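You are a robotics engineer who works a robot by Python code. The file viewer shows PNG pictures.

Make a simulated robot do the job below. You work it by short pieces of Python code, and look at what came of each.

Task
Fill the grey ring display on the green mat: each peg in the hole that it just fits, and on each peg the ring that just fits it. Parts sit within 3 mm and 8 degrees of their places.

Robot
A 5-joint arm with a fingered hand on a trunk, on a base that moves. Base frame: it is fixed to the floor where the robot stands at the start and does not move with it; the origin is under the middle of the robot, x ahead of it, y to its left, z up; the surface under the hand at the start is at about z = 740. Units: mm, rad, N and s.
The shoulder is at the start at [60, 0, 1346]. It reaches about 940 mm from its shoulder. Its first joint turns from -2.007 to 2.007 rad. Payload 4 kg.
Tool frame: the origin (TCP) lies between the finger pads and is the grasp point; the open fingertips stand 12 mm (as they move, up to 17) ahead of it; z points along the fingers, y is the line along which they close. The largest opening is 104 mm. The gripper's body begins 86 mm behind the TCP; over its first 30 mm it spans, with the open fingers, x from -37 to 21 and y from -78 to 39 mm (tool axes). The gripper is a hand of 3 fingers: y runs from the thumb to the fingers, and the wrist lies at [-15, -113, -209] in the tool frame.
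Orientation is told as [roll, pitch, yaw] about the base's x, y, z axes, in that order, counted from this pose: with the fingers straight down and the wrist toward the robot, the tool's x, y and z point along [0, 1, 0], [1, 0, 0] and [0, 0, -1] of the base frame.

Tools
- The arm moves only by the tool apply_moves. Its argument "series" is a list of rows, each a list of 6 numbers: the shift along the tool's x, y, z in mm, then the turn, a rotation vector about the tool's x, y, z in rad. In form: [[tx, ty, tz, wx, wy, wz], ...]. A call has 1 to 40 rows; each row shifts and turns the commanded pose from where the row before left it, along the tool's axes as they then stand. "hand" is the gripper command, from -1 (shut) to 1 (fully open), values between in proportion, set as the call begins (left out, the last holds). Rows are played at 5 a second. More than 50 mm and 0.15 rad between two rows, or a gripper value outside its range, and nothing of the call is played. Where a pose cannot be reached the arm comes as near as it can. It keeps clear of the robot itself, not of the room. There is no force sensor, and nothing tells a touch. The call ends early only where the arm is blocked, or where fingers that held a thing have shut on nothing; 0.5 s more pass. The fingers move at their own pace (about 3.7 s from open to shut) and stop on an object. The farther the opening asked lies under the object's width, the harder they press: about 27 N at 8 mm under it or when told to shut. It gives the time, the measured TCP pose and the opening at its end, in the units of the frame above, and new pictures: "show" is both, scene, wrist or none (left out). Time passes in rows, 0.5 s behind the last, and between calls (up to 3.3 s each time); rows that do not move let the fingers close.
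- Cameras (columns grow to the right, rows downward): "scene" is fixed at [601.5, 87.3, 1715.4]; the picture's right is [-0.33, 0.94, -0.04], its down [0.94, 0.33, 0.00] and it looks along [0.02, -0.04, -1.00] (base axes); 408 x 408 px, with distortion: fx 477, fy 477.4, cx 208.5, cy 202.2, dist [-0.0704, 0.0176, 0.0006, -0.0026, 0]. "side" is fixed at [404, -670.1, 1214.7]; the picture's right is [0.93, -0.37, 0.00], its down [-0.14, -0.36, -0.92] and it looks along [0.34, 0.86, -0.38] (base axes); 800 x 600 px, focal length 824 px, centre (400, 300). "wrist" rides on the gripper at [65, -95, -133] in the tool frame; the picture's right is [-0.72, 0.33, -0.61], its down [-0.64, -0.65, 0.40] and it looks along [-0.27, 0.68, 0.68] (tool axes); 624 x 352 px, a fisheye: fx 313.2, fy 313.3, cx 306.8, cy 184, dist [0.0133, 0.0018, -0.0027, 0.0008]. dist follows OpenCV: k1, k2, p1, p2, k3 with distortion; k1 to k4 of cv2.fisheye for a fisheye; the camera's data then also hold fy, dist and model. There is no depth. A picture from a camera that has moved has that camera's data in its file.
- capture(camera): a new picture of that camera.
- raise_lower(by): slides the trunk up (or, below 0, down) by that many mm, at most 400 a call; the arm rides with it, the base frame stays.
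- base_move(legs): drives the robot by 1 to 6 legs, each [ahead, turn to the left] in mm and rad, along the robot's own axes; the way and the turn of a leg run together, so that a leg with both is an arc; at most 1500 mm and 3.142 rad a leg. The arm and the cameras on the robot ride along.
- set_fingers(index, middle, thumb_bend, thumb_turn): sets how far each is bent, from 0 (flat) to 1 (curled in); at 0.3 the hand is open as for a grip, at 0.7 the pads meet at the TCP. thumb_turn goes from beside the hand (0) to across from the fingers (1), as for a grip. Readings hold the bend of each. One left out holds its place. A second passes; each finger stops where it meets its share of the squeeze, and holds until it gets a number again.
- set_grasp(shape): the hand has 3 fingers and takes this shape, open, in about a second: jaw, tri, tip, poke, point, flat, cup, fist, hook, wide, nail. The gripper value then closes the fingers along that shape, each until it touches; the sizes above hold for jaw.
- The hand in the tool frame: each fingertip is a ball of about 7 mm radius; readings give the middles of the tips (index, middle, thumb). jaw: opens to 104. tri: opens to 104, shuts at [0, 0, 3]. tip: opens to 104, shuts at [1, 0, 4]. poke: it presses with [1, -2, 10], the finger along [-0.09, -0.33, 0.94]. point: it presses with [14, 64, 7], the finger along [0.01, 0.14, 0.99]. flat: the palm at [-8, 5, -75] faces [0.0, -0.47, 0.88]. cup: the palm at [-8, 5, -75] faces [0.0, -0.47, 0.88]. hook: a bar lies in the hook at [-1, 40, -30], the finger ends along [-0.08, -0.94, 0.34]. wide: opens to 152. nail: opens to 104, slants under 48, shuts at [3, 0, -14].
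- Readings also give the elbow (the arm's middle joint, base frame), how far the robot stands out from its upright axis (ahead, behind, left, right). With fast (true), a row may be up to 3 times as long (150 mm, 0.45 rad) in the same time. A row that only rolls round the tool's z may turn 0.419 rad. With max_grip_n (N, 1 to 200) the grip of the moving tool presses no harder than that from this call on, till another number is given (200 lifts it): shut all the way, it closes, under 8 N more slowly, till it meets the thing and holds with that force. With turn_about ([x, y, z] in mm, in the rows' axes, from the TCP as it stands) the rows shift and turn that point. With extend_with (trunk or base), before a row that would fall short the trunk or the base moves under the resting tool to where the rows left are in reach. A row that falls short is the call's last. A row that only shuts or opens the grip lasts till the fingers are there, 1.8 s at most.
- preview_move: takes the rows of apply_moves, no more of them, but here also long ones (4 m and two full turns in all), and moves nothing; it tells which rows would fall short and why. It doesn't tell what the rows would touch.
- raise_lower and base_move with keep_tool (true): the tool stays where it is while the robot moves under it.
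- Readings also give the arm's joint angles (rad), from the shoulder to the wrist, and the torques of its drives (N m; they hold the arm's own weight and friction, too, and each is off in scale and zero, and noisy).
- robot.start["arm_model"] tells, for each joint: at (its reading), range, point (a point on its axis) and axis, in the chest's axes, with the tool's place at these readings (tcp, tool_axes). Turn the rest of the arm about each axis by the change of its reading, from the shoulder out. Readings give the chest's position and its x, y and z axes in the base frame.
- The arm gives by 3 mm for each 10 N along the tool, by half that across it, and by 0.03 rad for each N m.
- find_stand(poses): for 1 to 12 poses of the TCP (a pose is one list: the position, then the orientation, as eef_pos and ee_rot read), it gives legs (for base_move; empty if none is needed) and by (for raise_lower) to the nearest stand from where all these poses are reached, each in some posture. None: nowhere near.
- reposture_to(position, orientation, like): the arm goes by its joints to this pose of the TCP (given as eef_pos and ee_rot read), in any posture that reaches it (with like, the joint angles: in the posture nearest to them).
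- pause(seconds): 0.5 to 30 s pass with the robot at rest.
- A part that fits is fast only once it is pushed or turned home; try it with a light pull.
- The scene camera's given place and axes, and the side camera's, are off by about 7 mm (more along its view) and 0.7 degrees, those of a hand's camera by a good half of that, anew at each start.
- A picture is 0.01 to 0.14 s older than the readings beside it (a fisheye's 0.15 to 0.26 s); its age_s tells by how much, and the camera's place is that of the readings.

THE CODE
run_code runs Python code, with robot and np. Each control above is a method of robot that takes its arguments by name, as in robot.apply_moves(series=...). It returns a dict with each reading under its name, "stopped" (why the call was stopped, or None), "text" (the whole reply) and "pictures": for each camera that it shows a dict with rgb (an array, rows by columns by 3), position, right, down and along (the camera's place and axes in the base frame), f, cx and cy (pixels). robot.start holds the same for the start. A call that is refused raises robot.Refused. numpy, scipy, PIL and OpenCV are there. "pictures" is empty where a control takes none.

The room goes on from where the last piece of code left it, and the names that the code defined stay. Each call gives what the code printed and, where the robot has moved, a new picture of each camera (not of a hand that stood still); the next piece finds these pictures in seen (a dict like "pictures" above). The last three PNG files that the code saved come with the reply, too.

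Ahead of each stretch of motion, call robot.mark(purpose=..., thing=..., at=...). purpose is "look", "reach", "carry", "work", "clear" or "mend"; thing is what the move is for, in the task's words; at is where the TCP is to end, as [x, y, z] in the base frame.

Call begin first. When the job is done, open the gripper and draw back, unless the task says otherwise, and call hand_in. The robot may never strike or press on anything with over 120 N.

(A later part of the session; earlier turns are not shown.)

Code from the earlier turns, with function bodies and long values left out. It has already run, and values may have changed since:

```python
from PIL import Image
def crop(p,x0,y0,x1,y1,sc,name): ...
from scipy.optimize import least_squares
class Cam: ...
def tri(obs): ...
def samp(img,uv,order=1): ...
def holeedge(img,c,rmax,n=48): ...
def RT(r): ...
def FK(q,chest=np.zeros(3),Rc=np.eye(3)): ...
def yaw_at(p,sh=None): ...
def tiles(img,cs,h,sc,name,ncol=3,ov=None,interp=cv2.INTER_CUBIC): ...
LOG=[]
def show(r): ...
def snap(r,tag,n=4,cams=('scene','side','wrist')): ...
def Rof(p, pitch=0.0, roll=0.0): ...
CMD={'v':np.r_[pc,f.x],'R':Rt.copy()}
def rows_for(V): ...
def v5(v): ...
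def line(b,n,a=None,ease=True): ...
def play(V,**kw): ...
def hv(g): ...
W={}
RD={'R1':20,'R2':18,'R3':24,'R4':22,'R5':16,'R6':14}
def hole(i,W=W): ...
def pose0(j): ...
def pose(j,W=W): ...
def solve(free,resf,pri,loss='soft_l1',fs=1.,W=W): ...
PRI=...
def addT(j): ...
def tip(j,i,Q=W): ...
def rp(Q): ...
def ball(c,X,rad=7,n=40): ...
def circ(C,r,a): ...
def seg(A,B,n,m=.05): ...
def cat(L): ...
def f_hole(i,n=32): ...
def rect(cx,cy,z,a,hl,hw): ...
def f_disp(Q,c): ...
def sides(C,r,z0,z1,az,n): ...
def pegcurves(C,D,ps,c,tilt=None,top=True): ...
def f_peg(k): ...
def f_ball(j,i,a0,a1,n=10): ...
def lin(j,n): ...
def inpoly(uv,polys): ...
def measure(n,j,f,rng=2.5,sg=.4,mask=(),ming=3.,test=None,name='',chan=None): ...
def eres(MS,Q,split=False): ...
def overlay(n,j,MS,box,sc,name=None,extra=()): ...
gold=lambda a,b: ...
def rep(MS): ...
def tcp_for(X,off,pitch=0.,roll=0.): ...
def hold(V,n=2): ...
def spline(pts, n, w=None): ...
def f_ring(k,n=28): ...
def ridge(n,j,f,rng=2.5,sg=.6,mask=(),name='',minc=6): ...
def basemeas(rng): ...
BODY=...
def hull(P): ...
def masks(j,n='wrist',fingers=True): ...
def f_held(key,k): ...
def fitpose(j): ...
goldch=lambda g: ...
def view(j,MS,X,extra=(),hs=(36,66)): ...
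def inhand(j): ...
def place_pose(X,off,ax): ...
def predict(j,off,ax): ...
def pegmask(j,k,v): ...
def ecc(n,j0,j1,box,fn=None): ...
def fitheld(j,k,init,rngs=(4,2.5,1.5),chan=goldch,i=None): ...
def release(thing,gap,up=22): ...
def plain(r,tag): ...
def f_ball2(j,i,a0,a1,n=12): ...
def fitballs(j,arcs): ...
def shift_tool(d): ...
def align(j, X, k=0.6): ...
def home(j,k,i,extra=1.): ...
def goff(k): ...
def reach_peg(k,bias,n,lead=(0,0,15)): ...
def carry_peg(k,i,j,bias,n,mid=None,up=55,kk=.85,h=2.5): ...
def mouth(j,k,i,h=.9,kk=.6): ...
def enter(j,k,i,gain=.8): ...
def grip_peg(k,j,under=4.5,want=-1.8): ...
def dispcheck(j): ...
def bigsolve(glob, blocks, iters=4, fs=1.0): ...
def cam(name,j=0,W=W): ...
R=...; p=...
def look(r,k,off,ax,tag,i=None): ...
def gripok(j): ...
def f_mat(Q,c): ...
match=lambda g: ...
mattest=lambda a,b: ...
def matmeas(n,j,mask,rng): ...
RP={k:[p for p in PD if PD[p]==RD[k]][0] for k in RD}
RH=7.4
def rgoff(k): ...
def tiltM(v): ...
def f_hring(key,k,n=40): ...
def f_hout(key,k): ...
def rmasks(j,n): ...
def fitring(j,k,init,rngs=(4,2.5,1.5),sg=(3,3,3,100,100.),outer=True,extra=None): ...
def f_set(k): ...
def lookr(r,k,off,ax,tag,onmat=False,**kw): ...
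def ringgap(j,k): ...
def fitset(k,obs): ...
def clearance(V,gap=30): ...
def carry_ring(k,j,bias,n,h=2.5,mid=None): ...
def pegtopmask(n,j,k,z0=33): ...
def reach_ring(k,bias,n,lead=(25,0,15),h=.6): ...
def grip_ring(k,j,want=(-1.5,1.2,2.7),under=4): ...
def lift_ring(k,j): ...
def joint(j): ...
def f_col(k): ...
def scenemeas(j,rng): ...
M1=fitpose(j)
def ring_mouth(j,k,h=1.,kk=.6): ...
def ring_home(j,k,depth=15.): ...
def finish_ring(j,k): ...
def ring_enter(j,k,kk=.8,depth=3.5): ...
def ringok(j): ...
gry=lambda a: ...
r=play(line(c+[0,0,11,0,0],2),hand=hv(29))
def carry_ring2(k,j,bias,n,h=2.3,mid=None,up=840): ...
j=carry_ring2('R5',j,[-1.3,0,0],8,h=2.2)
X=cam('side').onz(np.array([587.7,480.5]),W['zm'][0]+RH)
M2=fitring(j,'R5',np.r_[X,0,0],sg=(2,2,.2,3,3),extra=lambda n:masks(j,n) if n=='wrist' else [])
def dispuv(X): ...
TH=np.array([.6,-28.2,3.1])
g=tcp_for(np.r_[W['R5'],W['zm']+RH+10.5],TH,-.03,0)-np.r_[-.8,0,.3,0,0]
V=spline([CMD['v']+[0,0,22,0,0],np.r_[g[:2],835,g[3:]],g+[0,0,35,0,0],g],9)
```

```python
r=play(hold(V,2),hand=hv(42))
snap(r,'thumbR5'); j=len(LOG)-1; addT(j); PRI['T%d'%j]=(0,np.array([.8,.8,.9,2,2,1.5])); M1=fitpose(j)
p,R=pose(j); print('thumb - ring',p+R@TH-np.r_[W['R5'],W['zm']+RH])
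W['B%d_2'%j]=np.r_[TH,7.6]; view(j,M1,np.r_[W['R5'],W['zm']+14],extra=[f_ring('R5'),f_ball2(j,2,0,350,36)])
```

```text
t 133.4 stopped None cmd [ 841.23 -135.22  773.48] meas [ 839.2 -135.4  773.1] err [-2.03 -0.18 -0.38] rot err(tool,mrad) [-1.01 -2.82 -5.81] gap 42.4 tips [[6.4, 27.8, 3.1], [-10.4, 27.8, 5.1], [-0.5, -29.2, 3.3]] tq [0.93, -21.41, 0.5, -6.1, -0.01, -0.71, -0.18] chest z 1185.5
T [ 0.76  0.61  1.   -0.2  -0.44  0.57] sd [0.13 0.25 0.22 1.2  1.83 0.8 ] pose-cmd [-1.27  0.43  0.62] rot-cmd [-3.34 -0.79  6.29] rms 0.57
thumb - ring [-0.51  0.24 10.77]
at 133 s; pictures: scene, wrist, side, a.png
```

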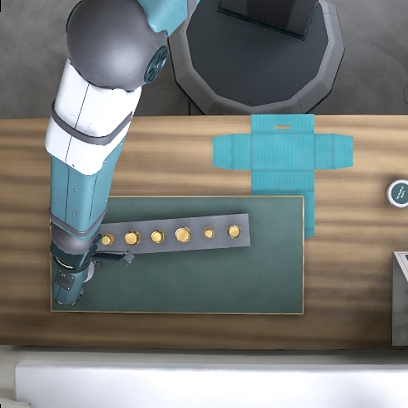

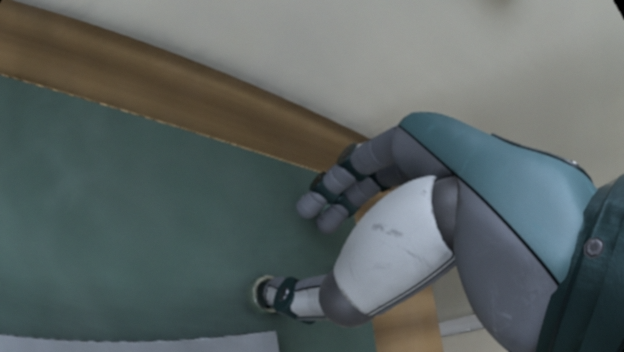

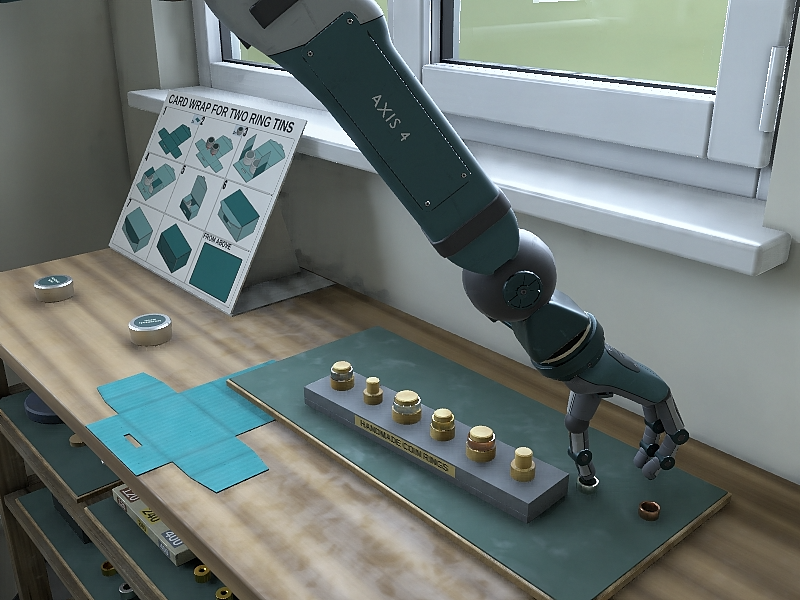

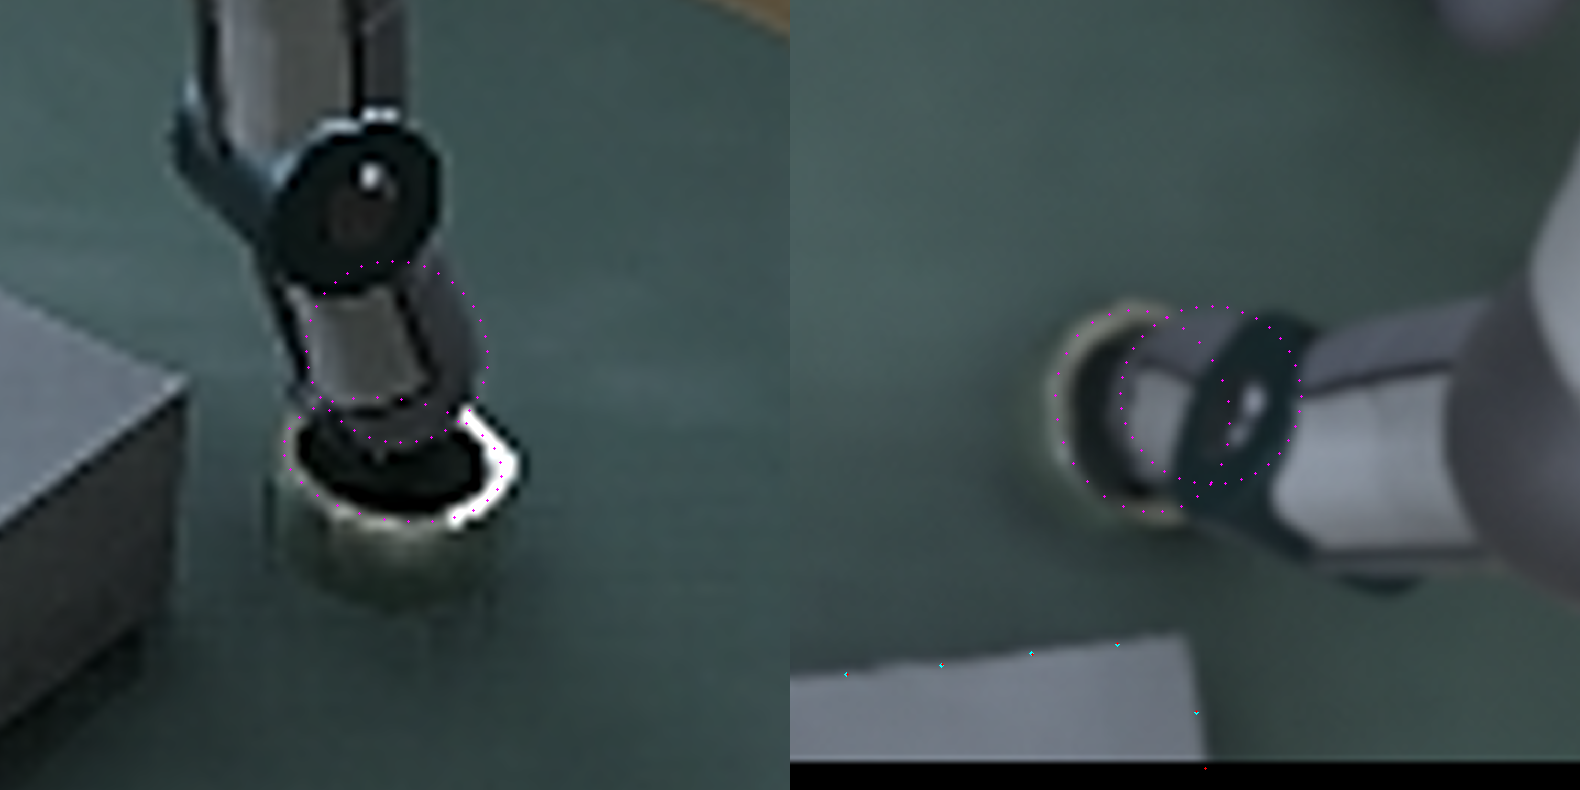

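```python
a=CMD['v']+[1.2,-.3,-8,0,0]; b=a+[49,10.5,0,0,0]
robot.mark(purpose='mend',thing='16 mm ring',at=(b[:3]+[-1,0,12]).tolist())
V=line(a,2)+line(b,7,a=a)+[b+[-.8,-.2,2,0,0],b+[-1,-.2,12,0,0]]
r=play(hold(V,1))
snap(r,'dragged'); j=len(LOG)-1; addT(j); PRI['T%d'%j]=(0,np.array([.8,.8,.9,2,2,1.5])); M1=fitpose(j)
view(j,M1,np.r_[862,-118,W['zm']+14])
```

```text
t 136.0 stopped None cmd [ 890.43 -125.22  777.48] meas [ 889.  -124.   776.5] err [-1.43  1.22 -0.98] rot err(tool,mrad) [ 3.    1.02 -0.61] gap 42.8 tips [[6.4, 27.8, 3.1], [-10.4, 27.8, 5.1], [-0.4, -30.3, 2.1]] tq [-0.12, -22.35, 0.48, -6.97, 0.01, -0.59, -0.08] chest z 1185.5
T [ 0.21  0.21 -1.99  0.66  0.43 -0.4 ] sd [0.29 0.43 0.42 1.79 1.96 1.06] pose-cmd [-1.22  1.43 -2.97] rot-cmd [2.2  3.19 0.24] rms 0.66
at 136 s; pictures: scene, wrist, side, a.png
```

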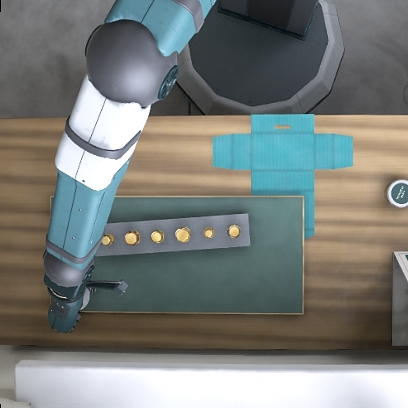

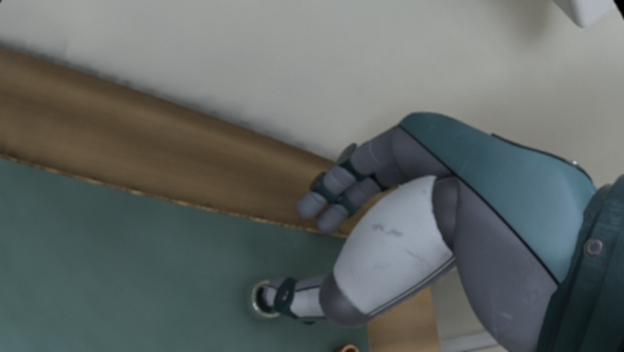

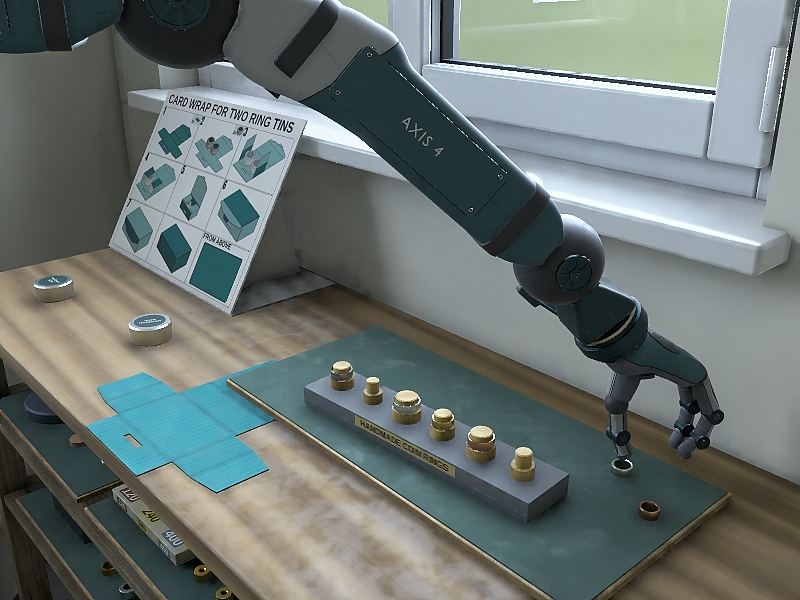

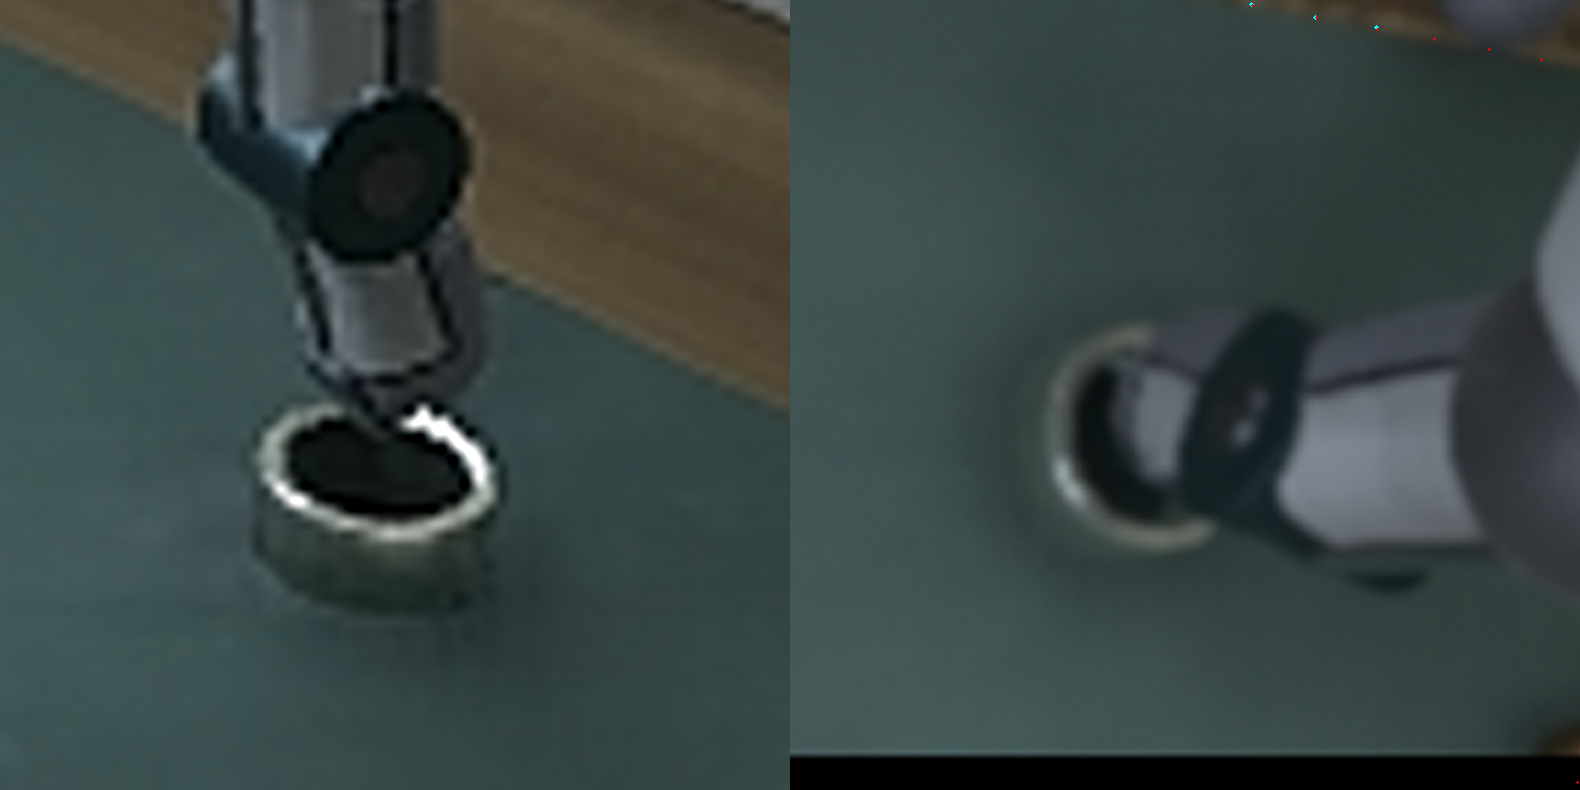

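```python
def locate(k,j,uv=None):
    X=np.r_[W[k],W['zm']+RH] if uv is None else cam('side').onz(np.array(uv),W['zm'][0]+RH)
    key='Q'; W[key]=np.r_[X,0,0]; PRI[key]=(W[key].copy(),np.array([3,3,.01,.1,.1]))
    for rng in(2.5,1.5):
        MS=[ridge('side',j,f_hring(key,k),rng,sg=.4,mask=rmasks(j,'side'))]; solve([key],lambda Q:eres(MS,Q),PRI)
    W[k]=W[key][:2].copy(); print(k,W[k],int(MS[0]['ok'].sum()))
locate('R5',j,(622,464))
robot.mark(purpose='mend',thing='16 mm ring',at=np.r_[W['R5'],748].tolist())
r=robot.set_grasp(shape='nail'); print(r['fingertips'],r['bend'],r['finger_gap'],r['eef_pos'])
g=tcp_for(np.r_[W['R5'],W['zm']+24],[3,0,0])
V=line(g,6)+line(g+[0,0,-3,0,0],7,a=g)
r=play(hold(V,1),hand=hv(31),max_grip_n=12); print(r['bend'])
snap(r,'nailR5'); j=len(LOG)-1; addT(j); PRI['T%d'%j]=(0,np.array([.8,.8,.9,2,2,1.5])); M1=fitpose(j)
view(j,M1,np.r_[W['R5'],W['zm']+35],extra=[f_ring('R5')]+[f_ball(j,i,0,350,36) for i in range(3)],hs=(66,99))
```

```text
R5 [ 859.37 -118.92] 32
[[-0.7, 58.0, 3.2], [-8.7, -2.7, -42.7], [0.6, -58.4, 2.5]] [0.31, 0.91, 0.31, 1.0] 99.3 [889.1, -123.7, 776.5]
t 139.9 stopped None cmd [ 858.8  -121.86  772.93] meas [ 858.7 -121.1  772.9] err [-0.1   0.76 -0.03] rot err(tool,mrad) [-3.   -3.   -2.29] gap 31.5 tips [[1.4, 22.5, -13.9], [-9.0, -3.8, -47.3], [2.4, -22.8, -15.2]] tq [0.79, -21.89, 0.56, -6.48, 0.02, -0.67, -0.12] chest z 1185.5
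[0.7, 0.93, 0.5, 1.0]
T [-0.2   0.02 -0.28 -0.32 -0.06  0.34] sd [0.51 0.55 0.53 1.67 1.95 1.15] pose-cmd [-0.3   0.78 -0.32] rot-cmd [-3.83 -2.44  2.63] rms 0.27
at 140 s; pictures: scene, wrist, side, a.png
```

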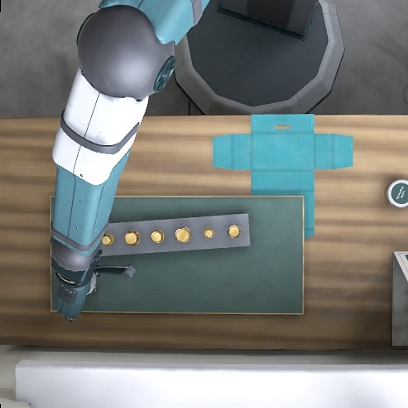

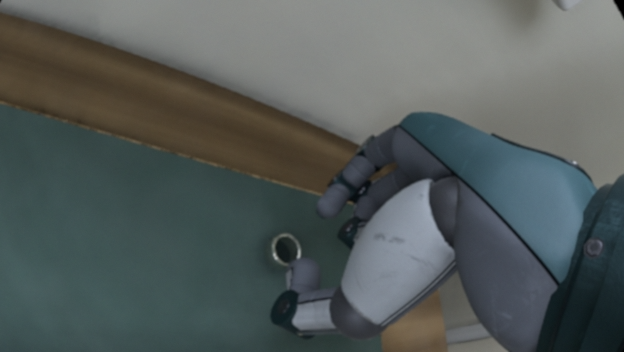

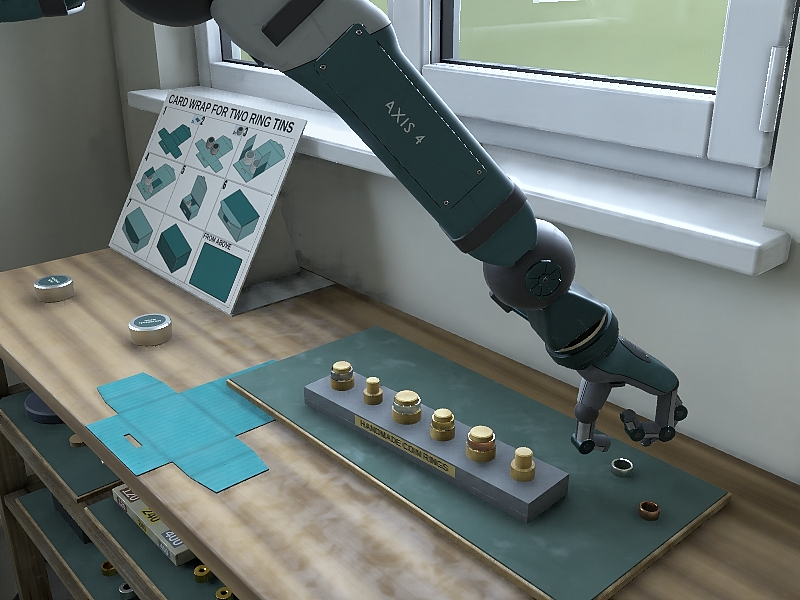

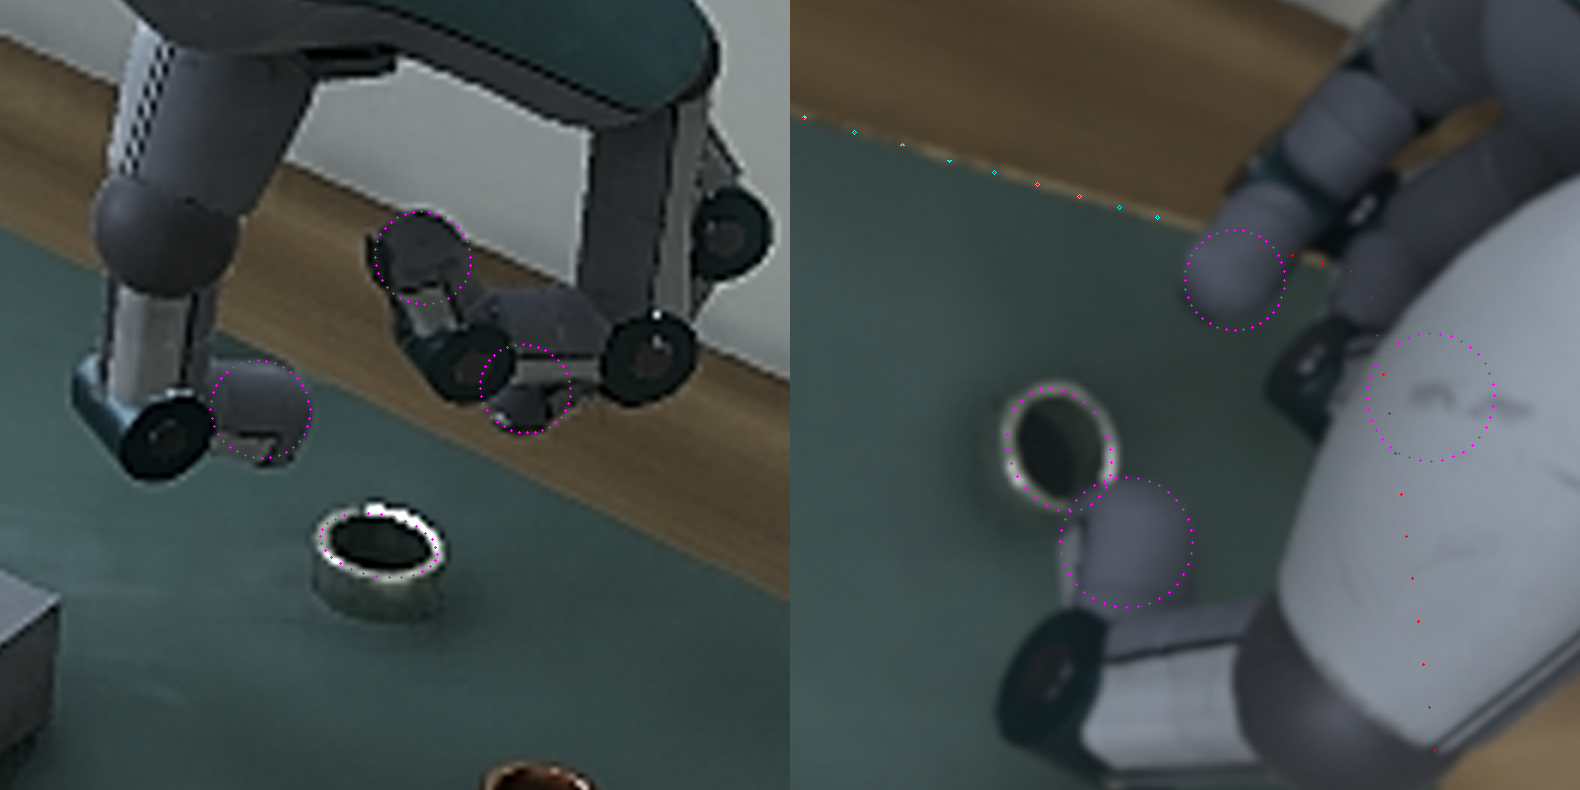

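```python
p,R=pose(j)
def grid(i,sg):
    t=np.array(LOG[j]['r']['fingertips'][i]); P=np.array([t+[x,sg*y,z] for x in(-4,4) for y in(0,4,7.5) for z in(7.5,)]); return lambda Q,c:(p+P@R.T,None)
ims=[]
for n,h,sc in(('side',20,16),('wrist',32,10)):
    row=[]
    for i in(2,0):
        u=np.round(cam(n,j).proj(tip(j,i))); t=overlay(n,j,[],(u[0]-h,u[1]-h,u[0]+h,u[1]+h),sc,extra=[f_ball(j,i,0,350,18),grid(i,1 if i==2 else -1)]); row.append(np.clip(t*1.9,0,255).astype(np.uint8))
    ims.append(np.hstack(row))
Image.fromarray(np.vstack(ims)).save('a.png')
```

```text
at 140 s; pictures: a.png
```

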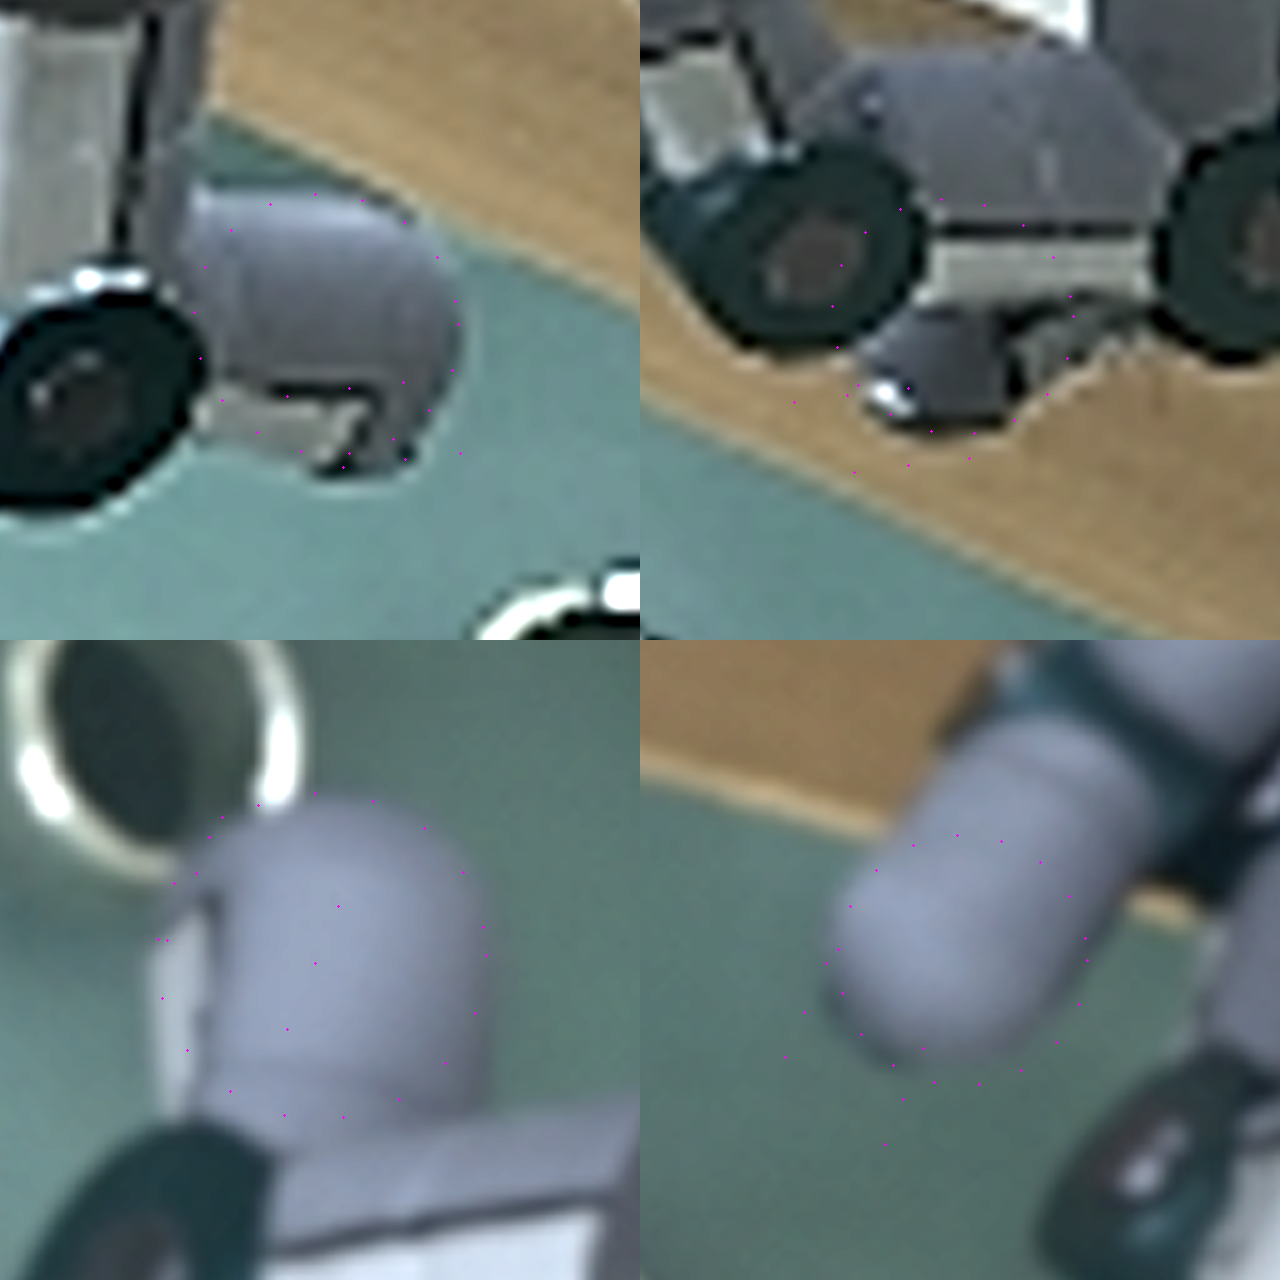

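```python
j=len(LOG)-1
print(LOG[j]['r'])
crop(LOG[j]['wrist'],0,0,624,352,2,'a.png')
crop(LOG[j]['side'],400,300,700,525,4,'b.png')
crop(LOG[j]['scene'],0,0,408,408,2.5,'c.png')
```

```text
{'stopped': None, 'text': "t: 139.9\neef_pos: [858.7, -121.1, 772.9]\nee_rot: [-0.003, -0.003, -0.19]\nfinger_gap: 31.5\nshape: nail\nbend: [0.7, 0.93, 0.5, 1.0]\nfingertips: [[1.4, 22.5, -13.9], [-9.0, -3.8, -47.3], [2.4, -22.8, -15.2]]\njoint angles: [0.192, 1.349, 0.0, 1.075, 0.0, 0.07, -0.003]\njoint torques: [0.79, -21.89, 0.56, -6.48, 0.02, -0.67, -0.12]\nelbow: [484.9, -62.8, 1223.1]\njoints allow a turn about the tool's z of: [0.0, 0.0]\ntrunk travel left (down, up): [-699.0, 291.0]\nrobot x, y, heading: [91.5, 0.2, -0.003]\nstands out: [830.0, 286.0, 326.0, 326.0]\nchest position: [93.2, 0.6, 1185.5]\nchest axes: [[1.0, 0.0, -0.0001], [0.0, 1.0, 0.0], [0.0001, 0.0, 1.0]]", 't': 139.9, 'eef_pos': [858.7, -121.1, 772.9], 'ee_rot': [-0.003, -0.003, -0.19], 'finger_gap': 31.5, 'shape': 'nail', 'bend': [0.7, 0.93, 0.5, 1.0], 'fingertips': [[1.4, 22.5, -13.9], [-9.0, -3.8, -47.3], [2.4, -22.8, -15.2]], 'joint angles': [0.192, 1.349, 0.0, 1.075, 0.0, 0.07, -0.003], 'joint torques': [0.79, -21.89, 0.56, -6.48, 0.02, -0.67, -0.12], 'elbow': [484.9, -62.8, 1223.1], "joints allow a turn about the tool's z of": [0.0, 0.0], 'trunk travel left (down, up)': [-699.0, 291.0], 'robot x, y, heading': [91.5, 0.2, -0.003], 'stands out': [830.0, 286.0, 326.0, 326.0], 'chest position': [93.2, 0.6, 1185.5], 'chest axes': [[1.0, 0.0, -0.0001], [0.0, 1.0, 0.0], [0.0001, 0.0, 1.0]], 'cmd': array([ 858.8 , -121.86,  772.93,    0.  ,    0.  ])}
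at 140 s; pictures: a.png, b.png, c.png
```

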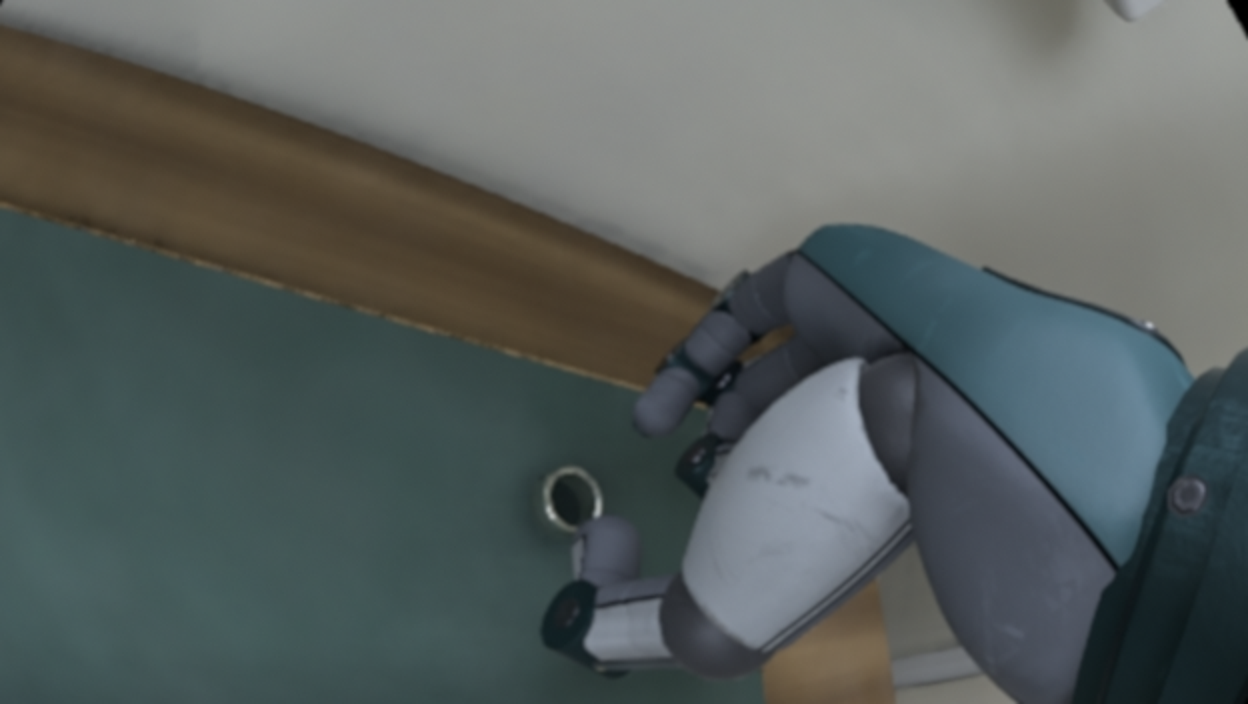

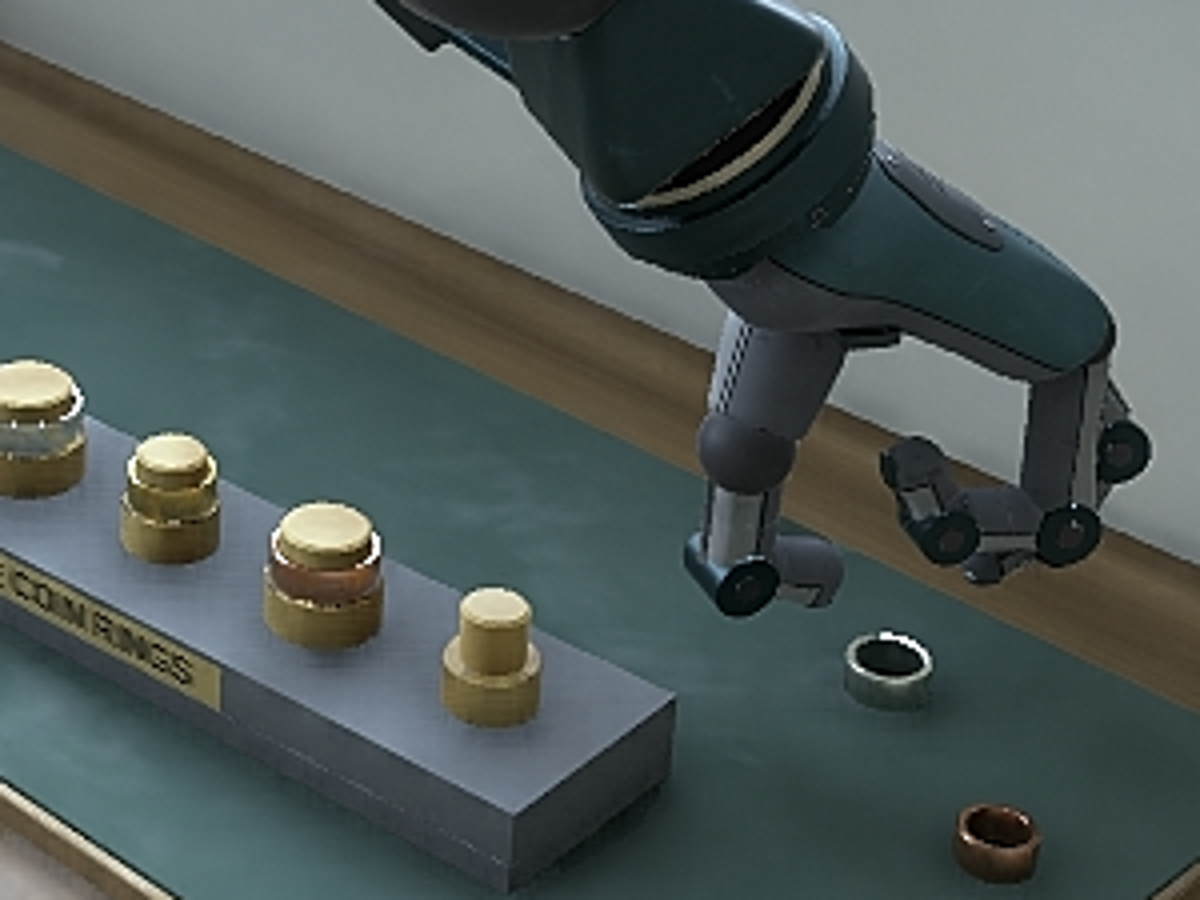

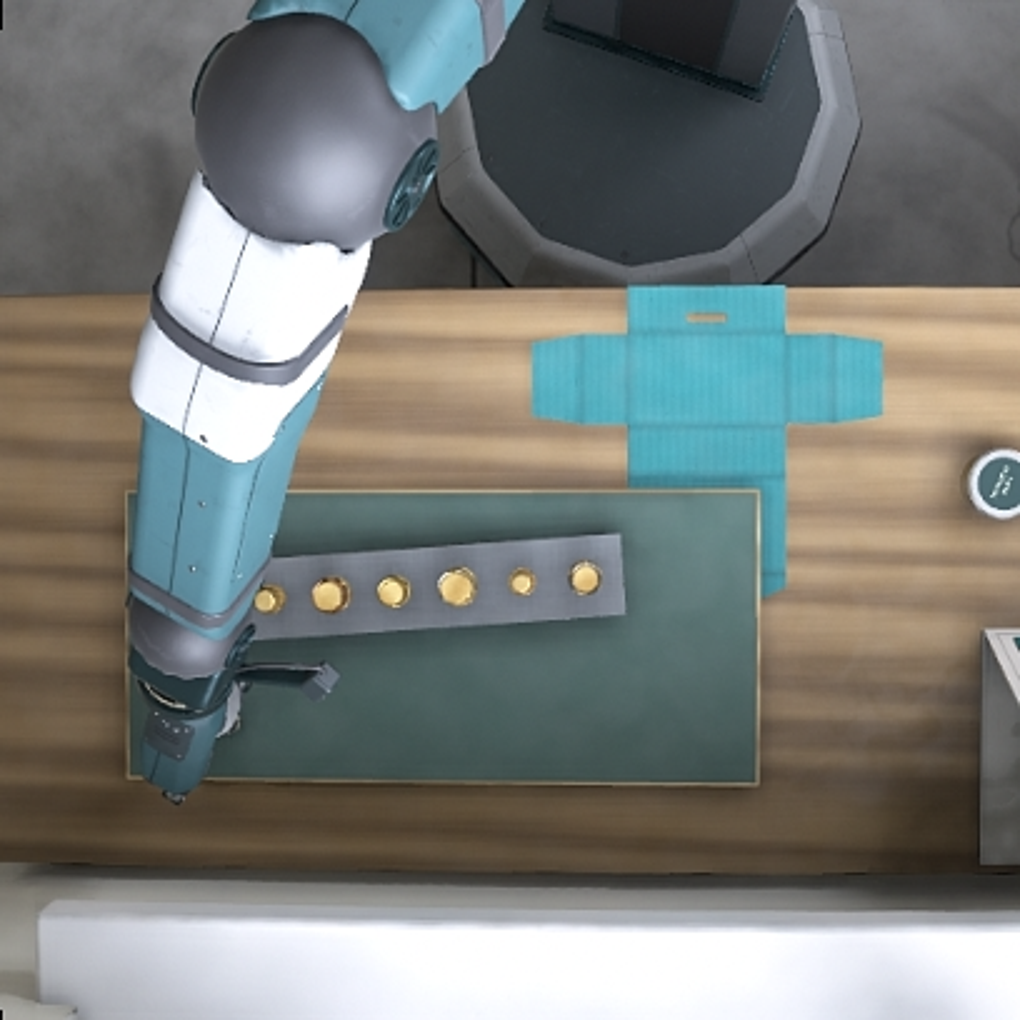

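```python
j=len(LOG)-1
p,R=pose(j); print('ring in tool',(np.r_[W['R5'],W['zm']+RH]-p)@R)
g=CMD['v'].copy(); g[2]=745.3
robot.mark(purpose='mend',thing='16 mm ring',at=g[:3].tolist())
r=play(hold(line(g,4),1))
snap(r,'naildownR5'); j=len(LOG)-1
crop(LOG[j]['wrist'],250,160,400,310,6,'a.png')
crop(LOG[j]['side'],560,410,700,515,8,'b.png')
```

```text
ring in tool [ 2.33  0.41 13.28]
t 141.4 stopped None cmd [ 858.8  -121.86  745.3 ] meas [ 858.1 -120.8  745.7] err [-0.7   1.06  0.4 ] rot err(tool,mrad) [-3.   -3.   -2.29] gap 31.5 tips [[1.4, 22.5, -13.9], [-9.0, -3.8, -47.3], [2.4, -22.8, -15.2]] tq [0.56, -20.89, 0.38, -6.96, -0.02, -0.56, -0.18] chest z 1185.5
at 141 s; pictures: scene, wrist, side, a.png, b.png
```

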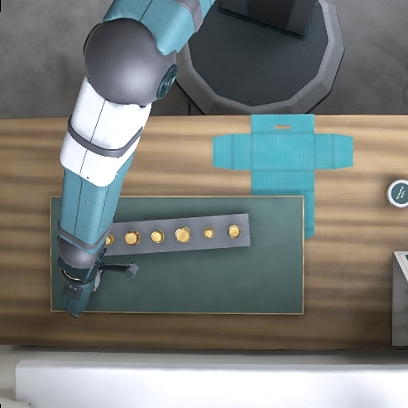

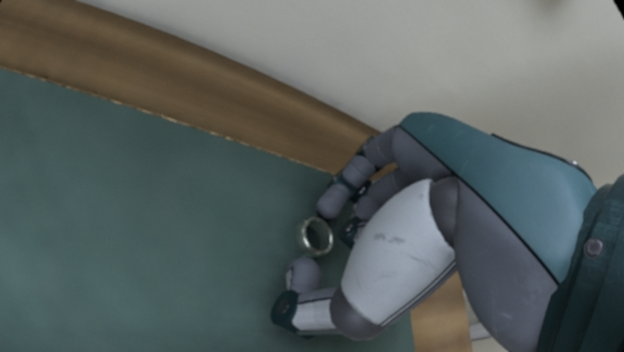

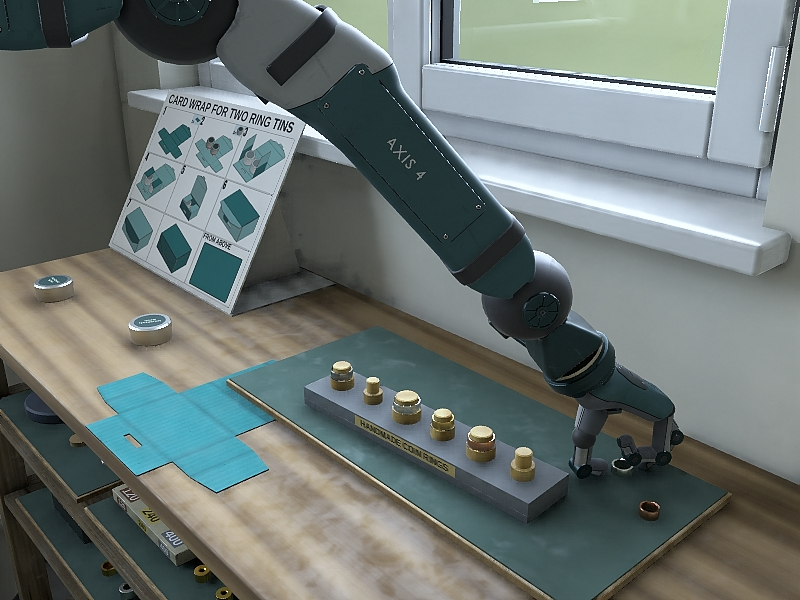

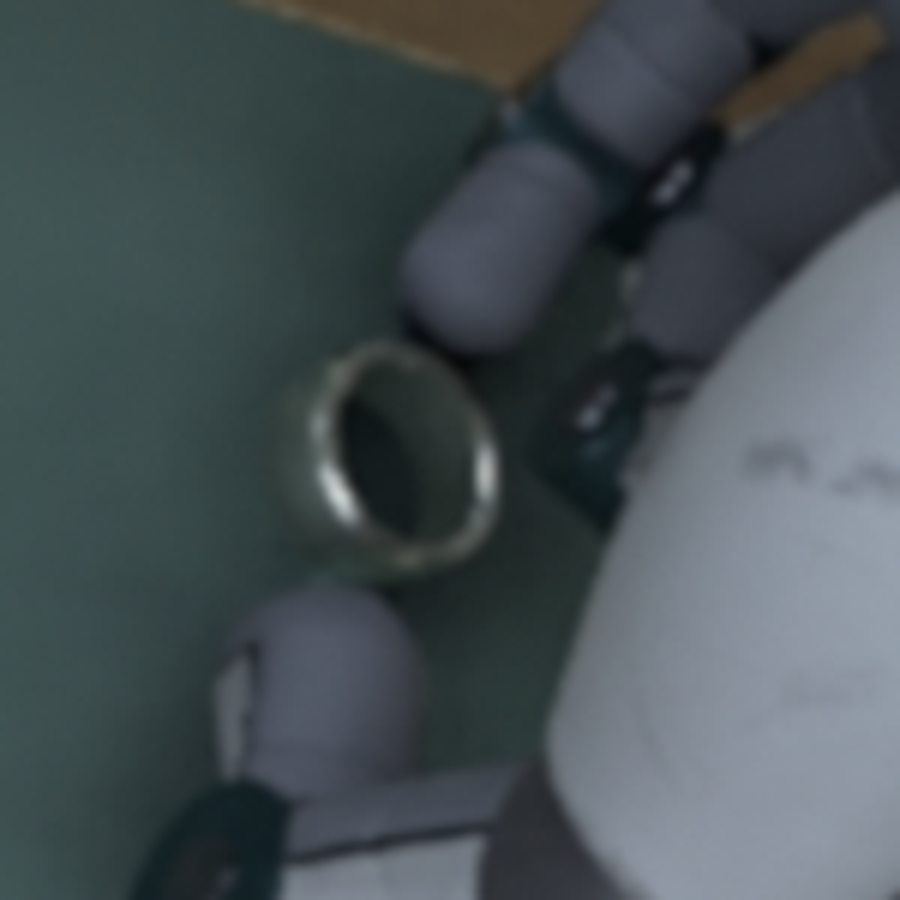

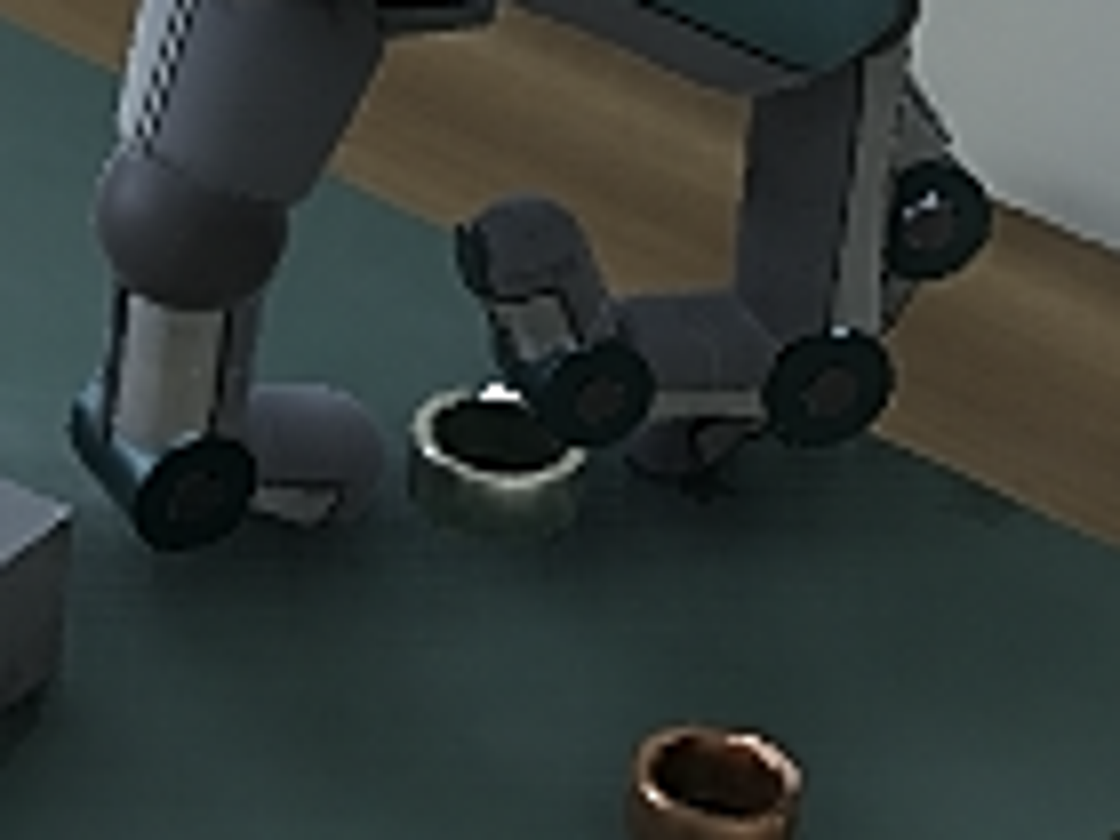

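```python
j=len(LOG)-1
_masks_jaw,_rmasks_jaw=masks,rmasks
NBODY=hull([(268,300),(270,325),(295,340),(345,340),(400,330),(470,250),(470,120),(400,110),(360,140),(350,200),(336,232),(345,270)])
NTH=hull([(268,305),(275,292),(286,288),(335,286),(345,340),(295,340),(270,325)])
NPALM=hull([(345,275),(345,340),(400,335),(470,250),(470,110),(400,110),(360,140),(350,200),(336,232)])
def masks(j,n='wrist',fingers=True):
    if LOG[j]['r'].get('shape')!='nail': return _masks_jaw(j,n,fingers)
    c=cam(n,j); p,R=pose(j); M=[]
    if n=='wrist':
        t=tip(j,2); M+=[BODY,NPALM,hull(np.vstack([ball(c,t,9.5),ball(c,t+R@[0,-17,0],12)])),hull(np.vstack([ball(c,t+R@[0,-17,0],12),[(345,275),(345,340)]]))]
        M.append(hull(np.vstack([ball(c,tip(j,0),9),[(365,135),(400,150),(350,240)]])))
    return M
def rmasks(j,n):
    if LOG[j]['r'].get('shape')!='nail': return _rmasks_jaw(j,n)
    c=cam(n,j); p,R=pose(j); M=[]; t=tip(j,2)+R@[.4,.6,0]
    if n=='wrist':
        M+=[NPALM,hull(np.vstack([ball(c,t,8.8),ball(c,t+R@[0,-17,0],10)])),hull(ball(c,tip(j,0)+R@[.4,.6,0],6.8))]
    else:
        M.append(hull(np.vstack([ball(c,t,8.3),ball(c,t+R@[0,-17,0],9.5)])))
        M.append(hull(np.vstack([ball(c,p+R@MIDJ,8.),ball(c,tip(j,1),8)]))); M.append(hull(np.vstack([ball(c,p+R@MIDJ,8.),ball(c,p+R@(MIDJ+[0,27,0]),8)])))
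    return M
# middle finger's last joint, from the side picture (assume x=-15 for its near face)
addT(j); PRI['T%d'%j]=(0,np.array([.8,.8,.9,2,2,1.5]))
c=cam('side',j); p,R=pose(j)
f=least_squares(lambda v:c.proj(p+R@[-15,v[0],v[1]])-[560+592/8,410+392/8],[5,-28]); MIDJ=np.array([-15,*f.x]); print(MIDJ)
c=cam('wrist',j); v=np.r_[W['R5'],W['zm']+RH]
LOG[j]['heldmask']=hull(np.vstack([c.proj(circ(v+[0,0,z],RD['R5']/2+5,np.linspace(0,6.28,20))[0]) for z in(1,-9)]))
try: M1=fitpose(j)
except Exception as e: print('fitpose',e); M1=[]
M2=fitring(j,'R5',np.r_[W['R5'],W['zm']+RH,0,0],sg=(1,1,.3,3,3))
view(j,M1+M2,W['P%d'%j][:3],hs=(33,55))
print('tips z above mat',[tip(j,i)[2]-W['zm'] for i in (0,2)])
print([(m['name'],m['ok'].sum()) for m in M1])
```

```text
[-15.     3.21 -30.86]
T [-0.3   0.09 -0.61 -0.18 -0.11  0.22] sd [0.53 0.55 0.45 1.59 1.94 1.21] pose-cmd [-1.    1.15 -0.21] rot-cmd [-3.7  -2.49  2.51] rms 0.3
ring [ 859.58 -118.67  759.18   -0.42   -0.28] sd [0.09 0.07 0.08 2.91 2.84] in tool [  2.3    1.4  -14.09] axis in tool [  -3.51    2.78 -999.99]
[('si', 69, 'rim', 29, 0.09, 0.27), ('si', 69, 'out', 18, 0.05, 0.33), ('wr', 69, 'rim', 36, -0.01, 0.33), ('wr', 69, 'out', 4, 1.55, 0.26)]
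tips z above mat [array([7.12]), array([8.28])]
[('mat', np.int64(25))]
at 141 s; pictures: a.png
```

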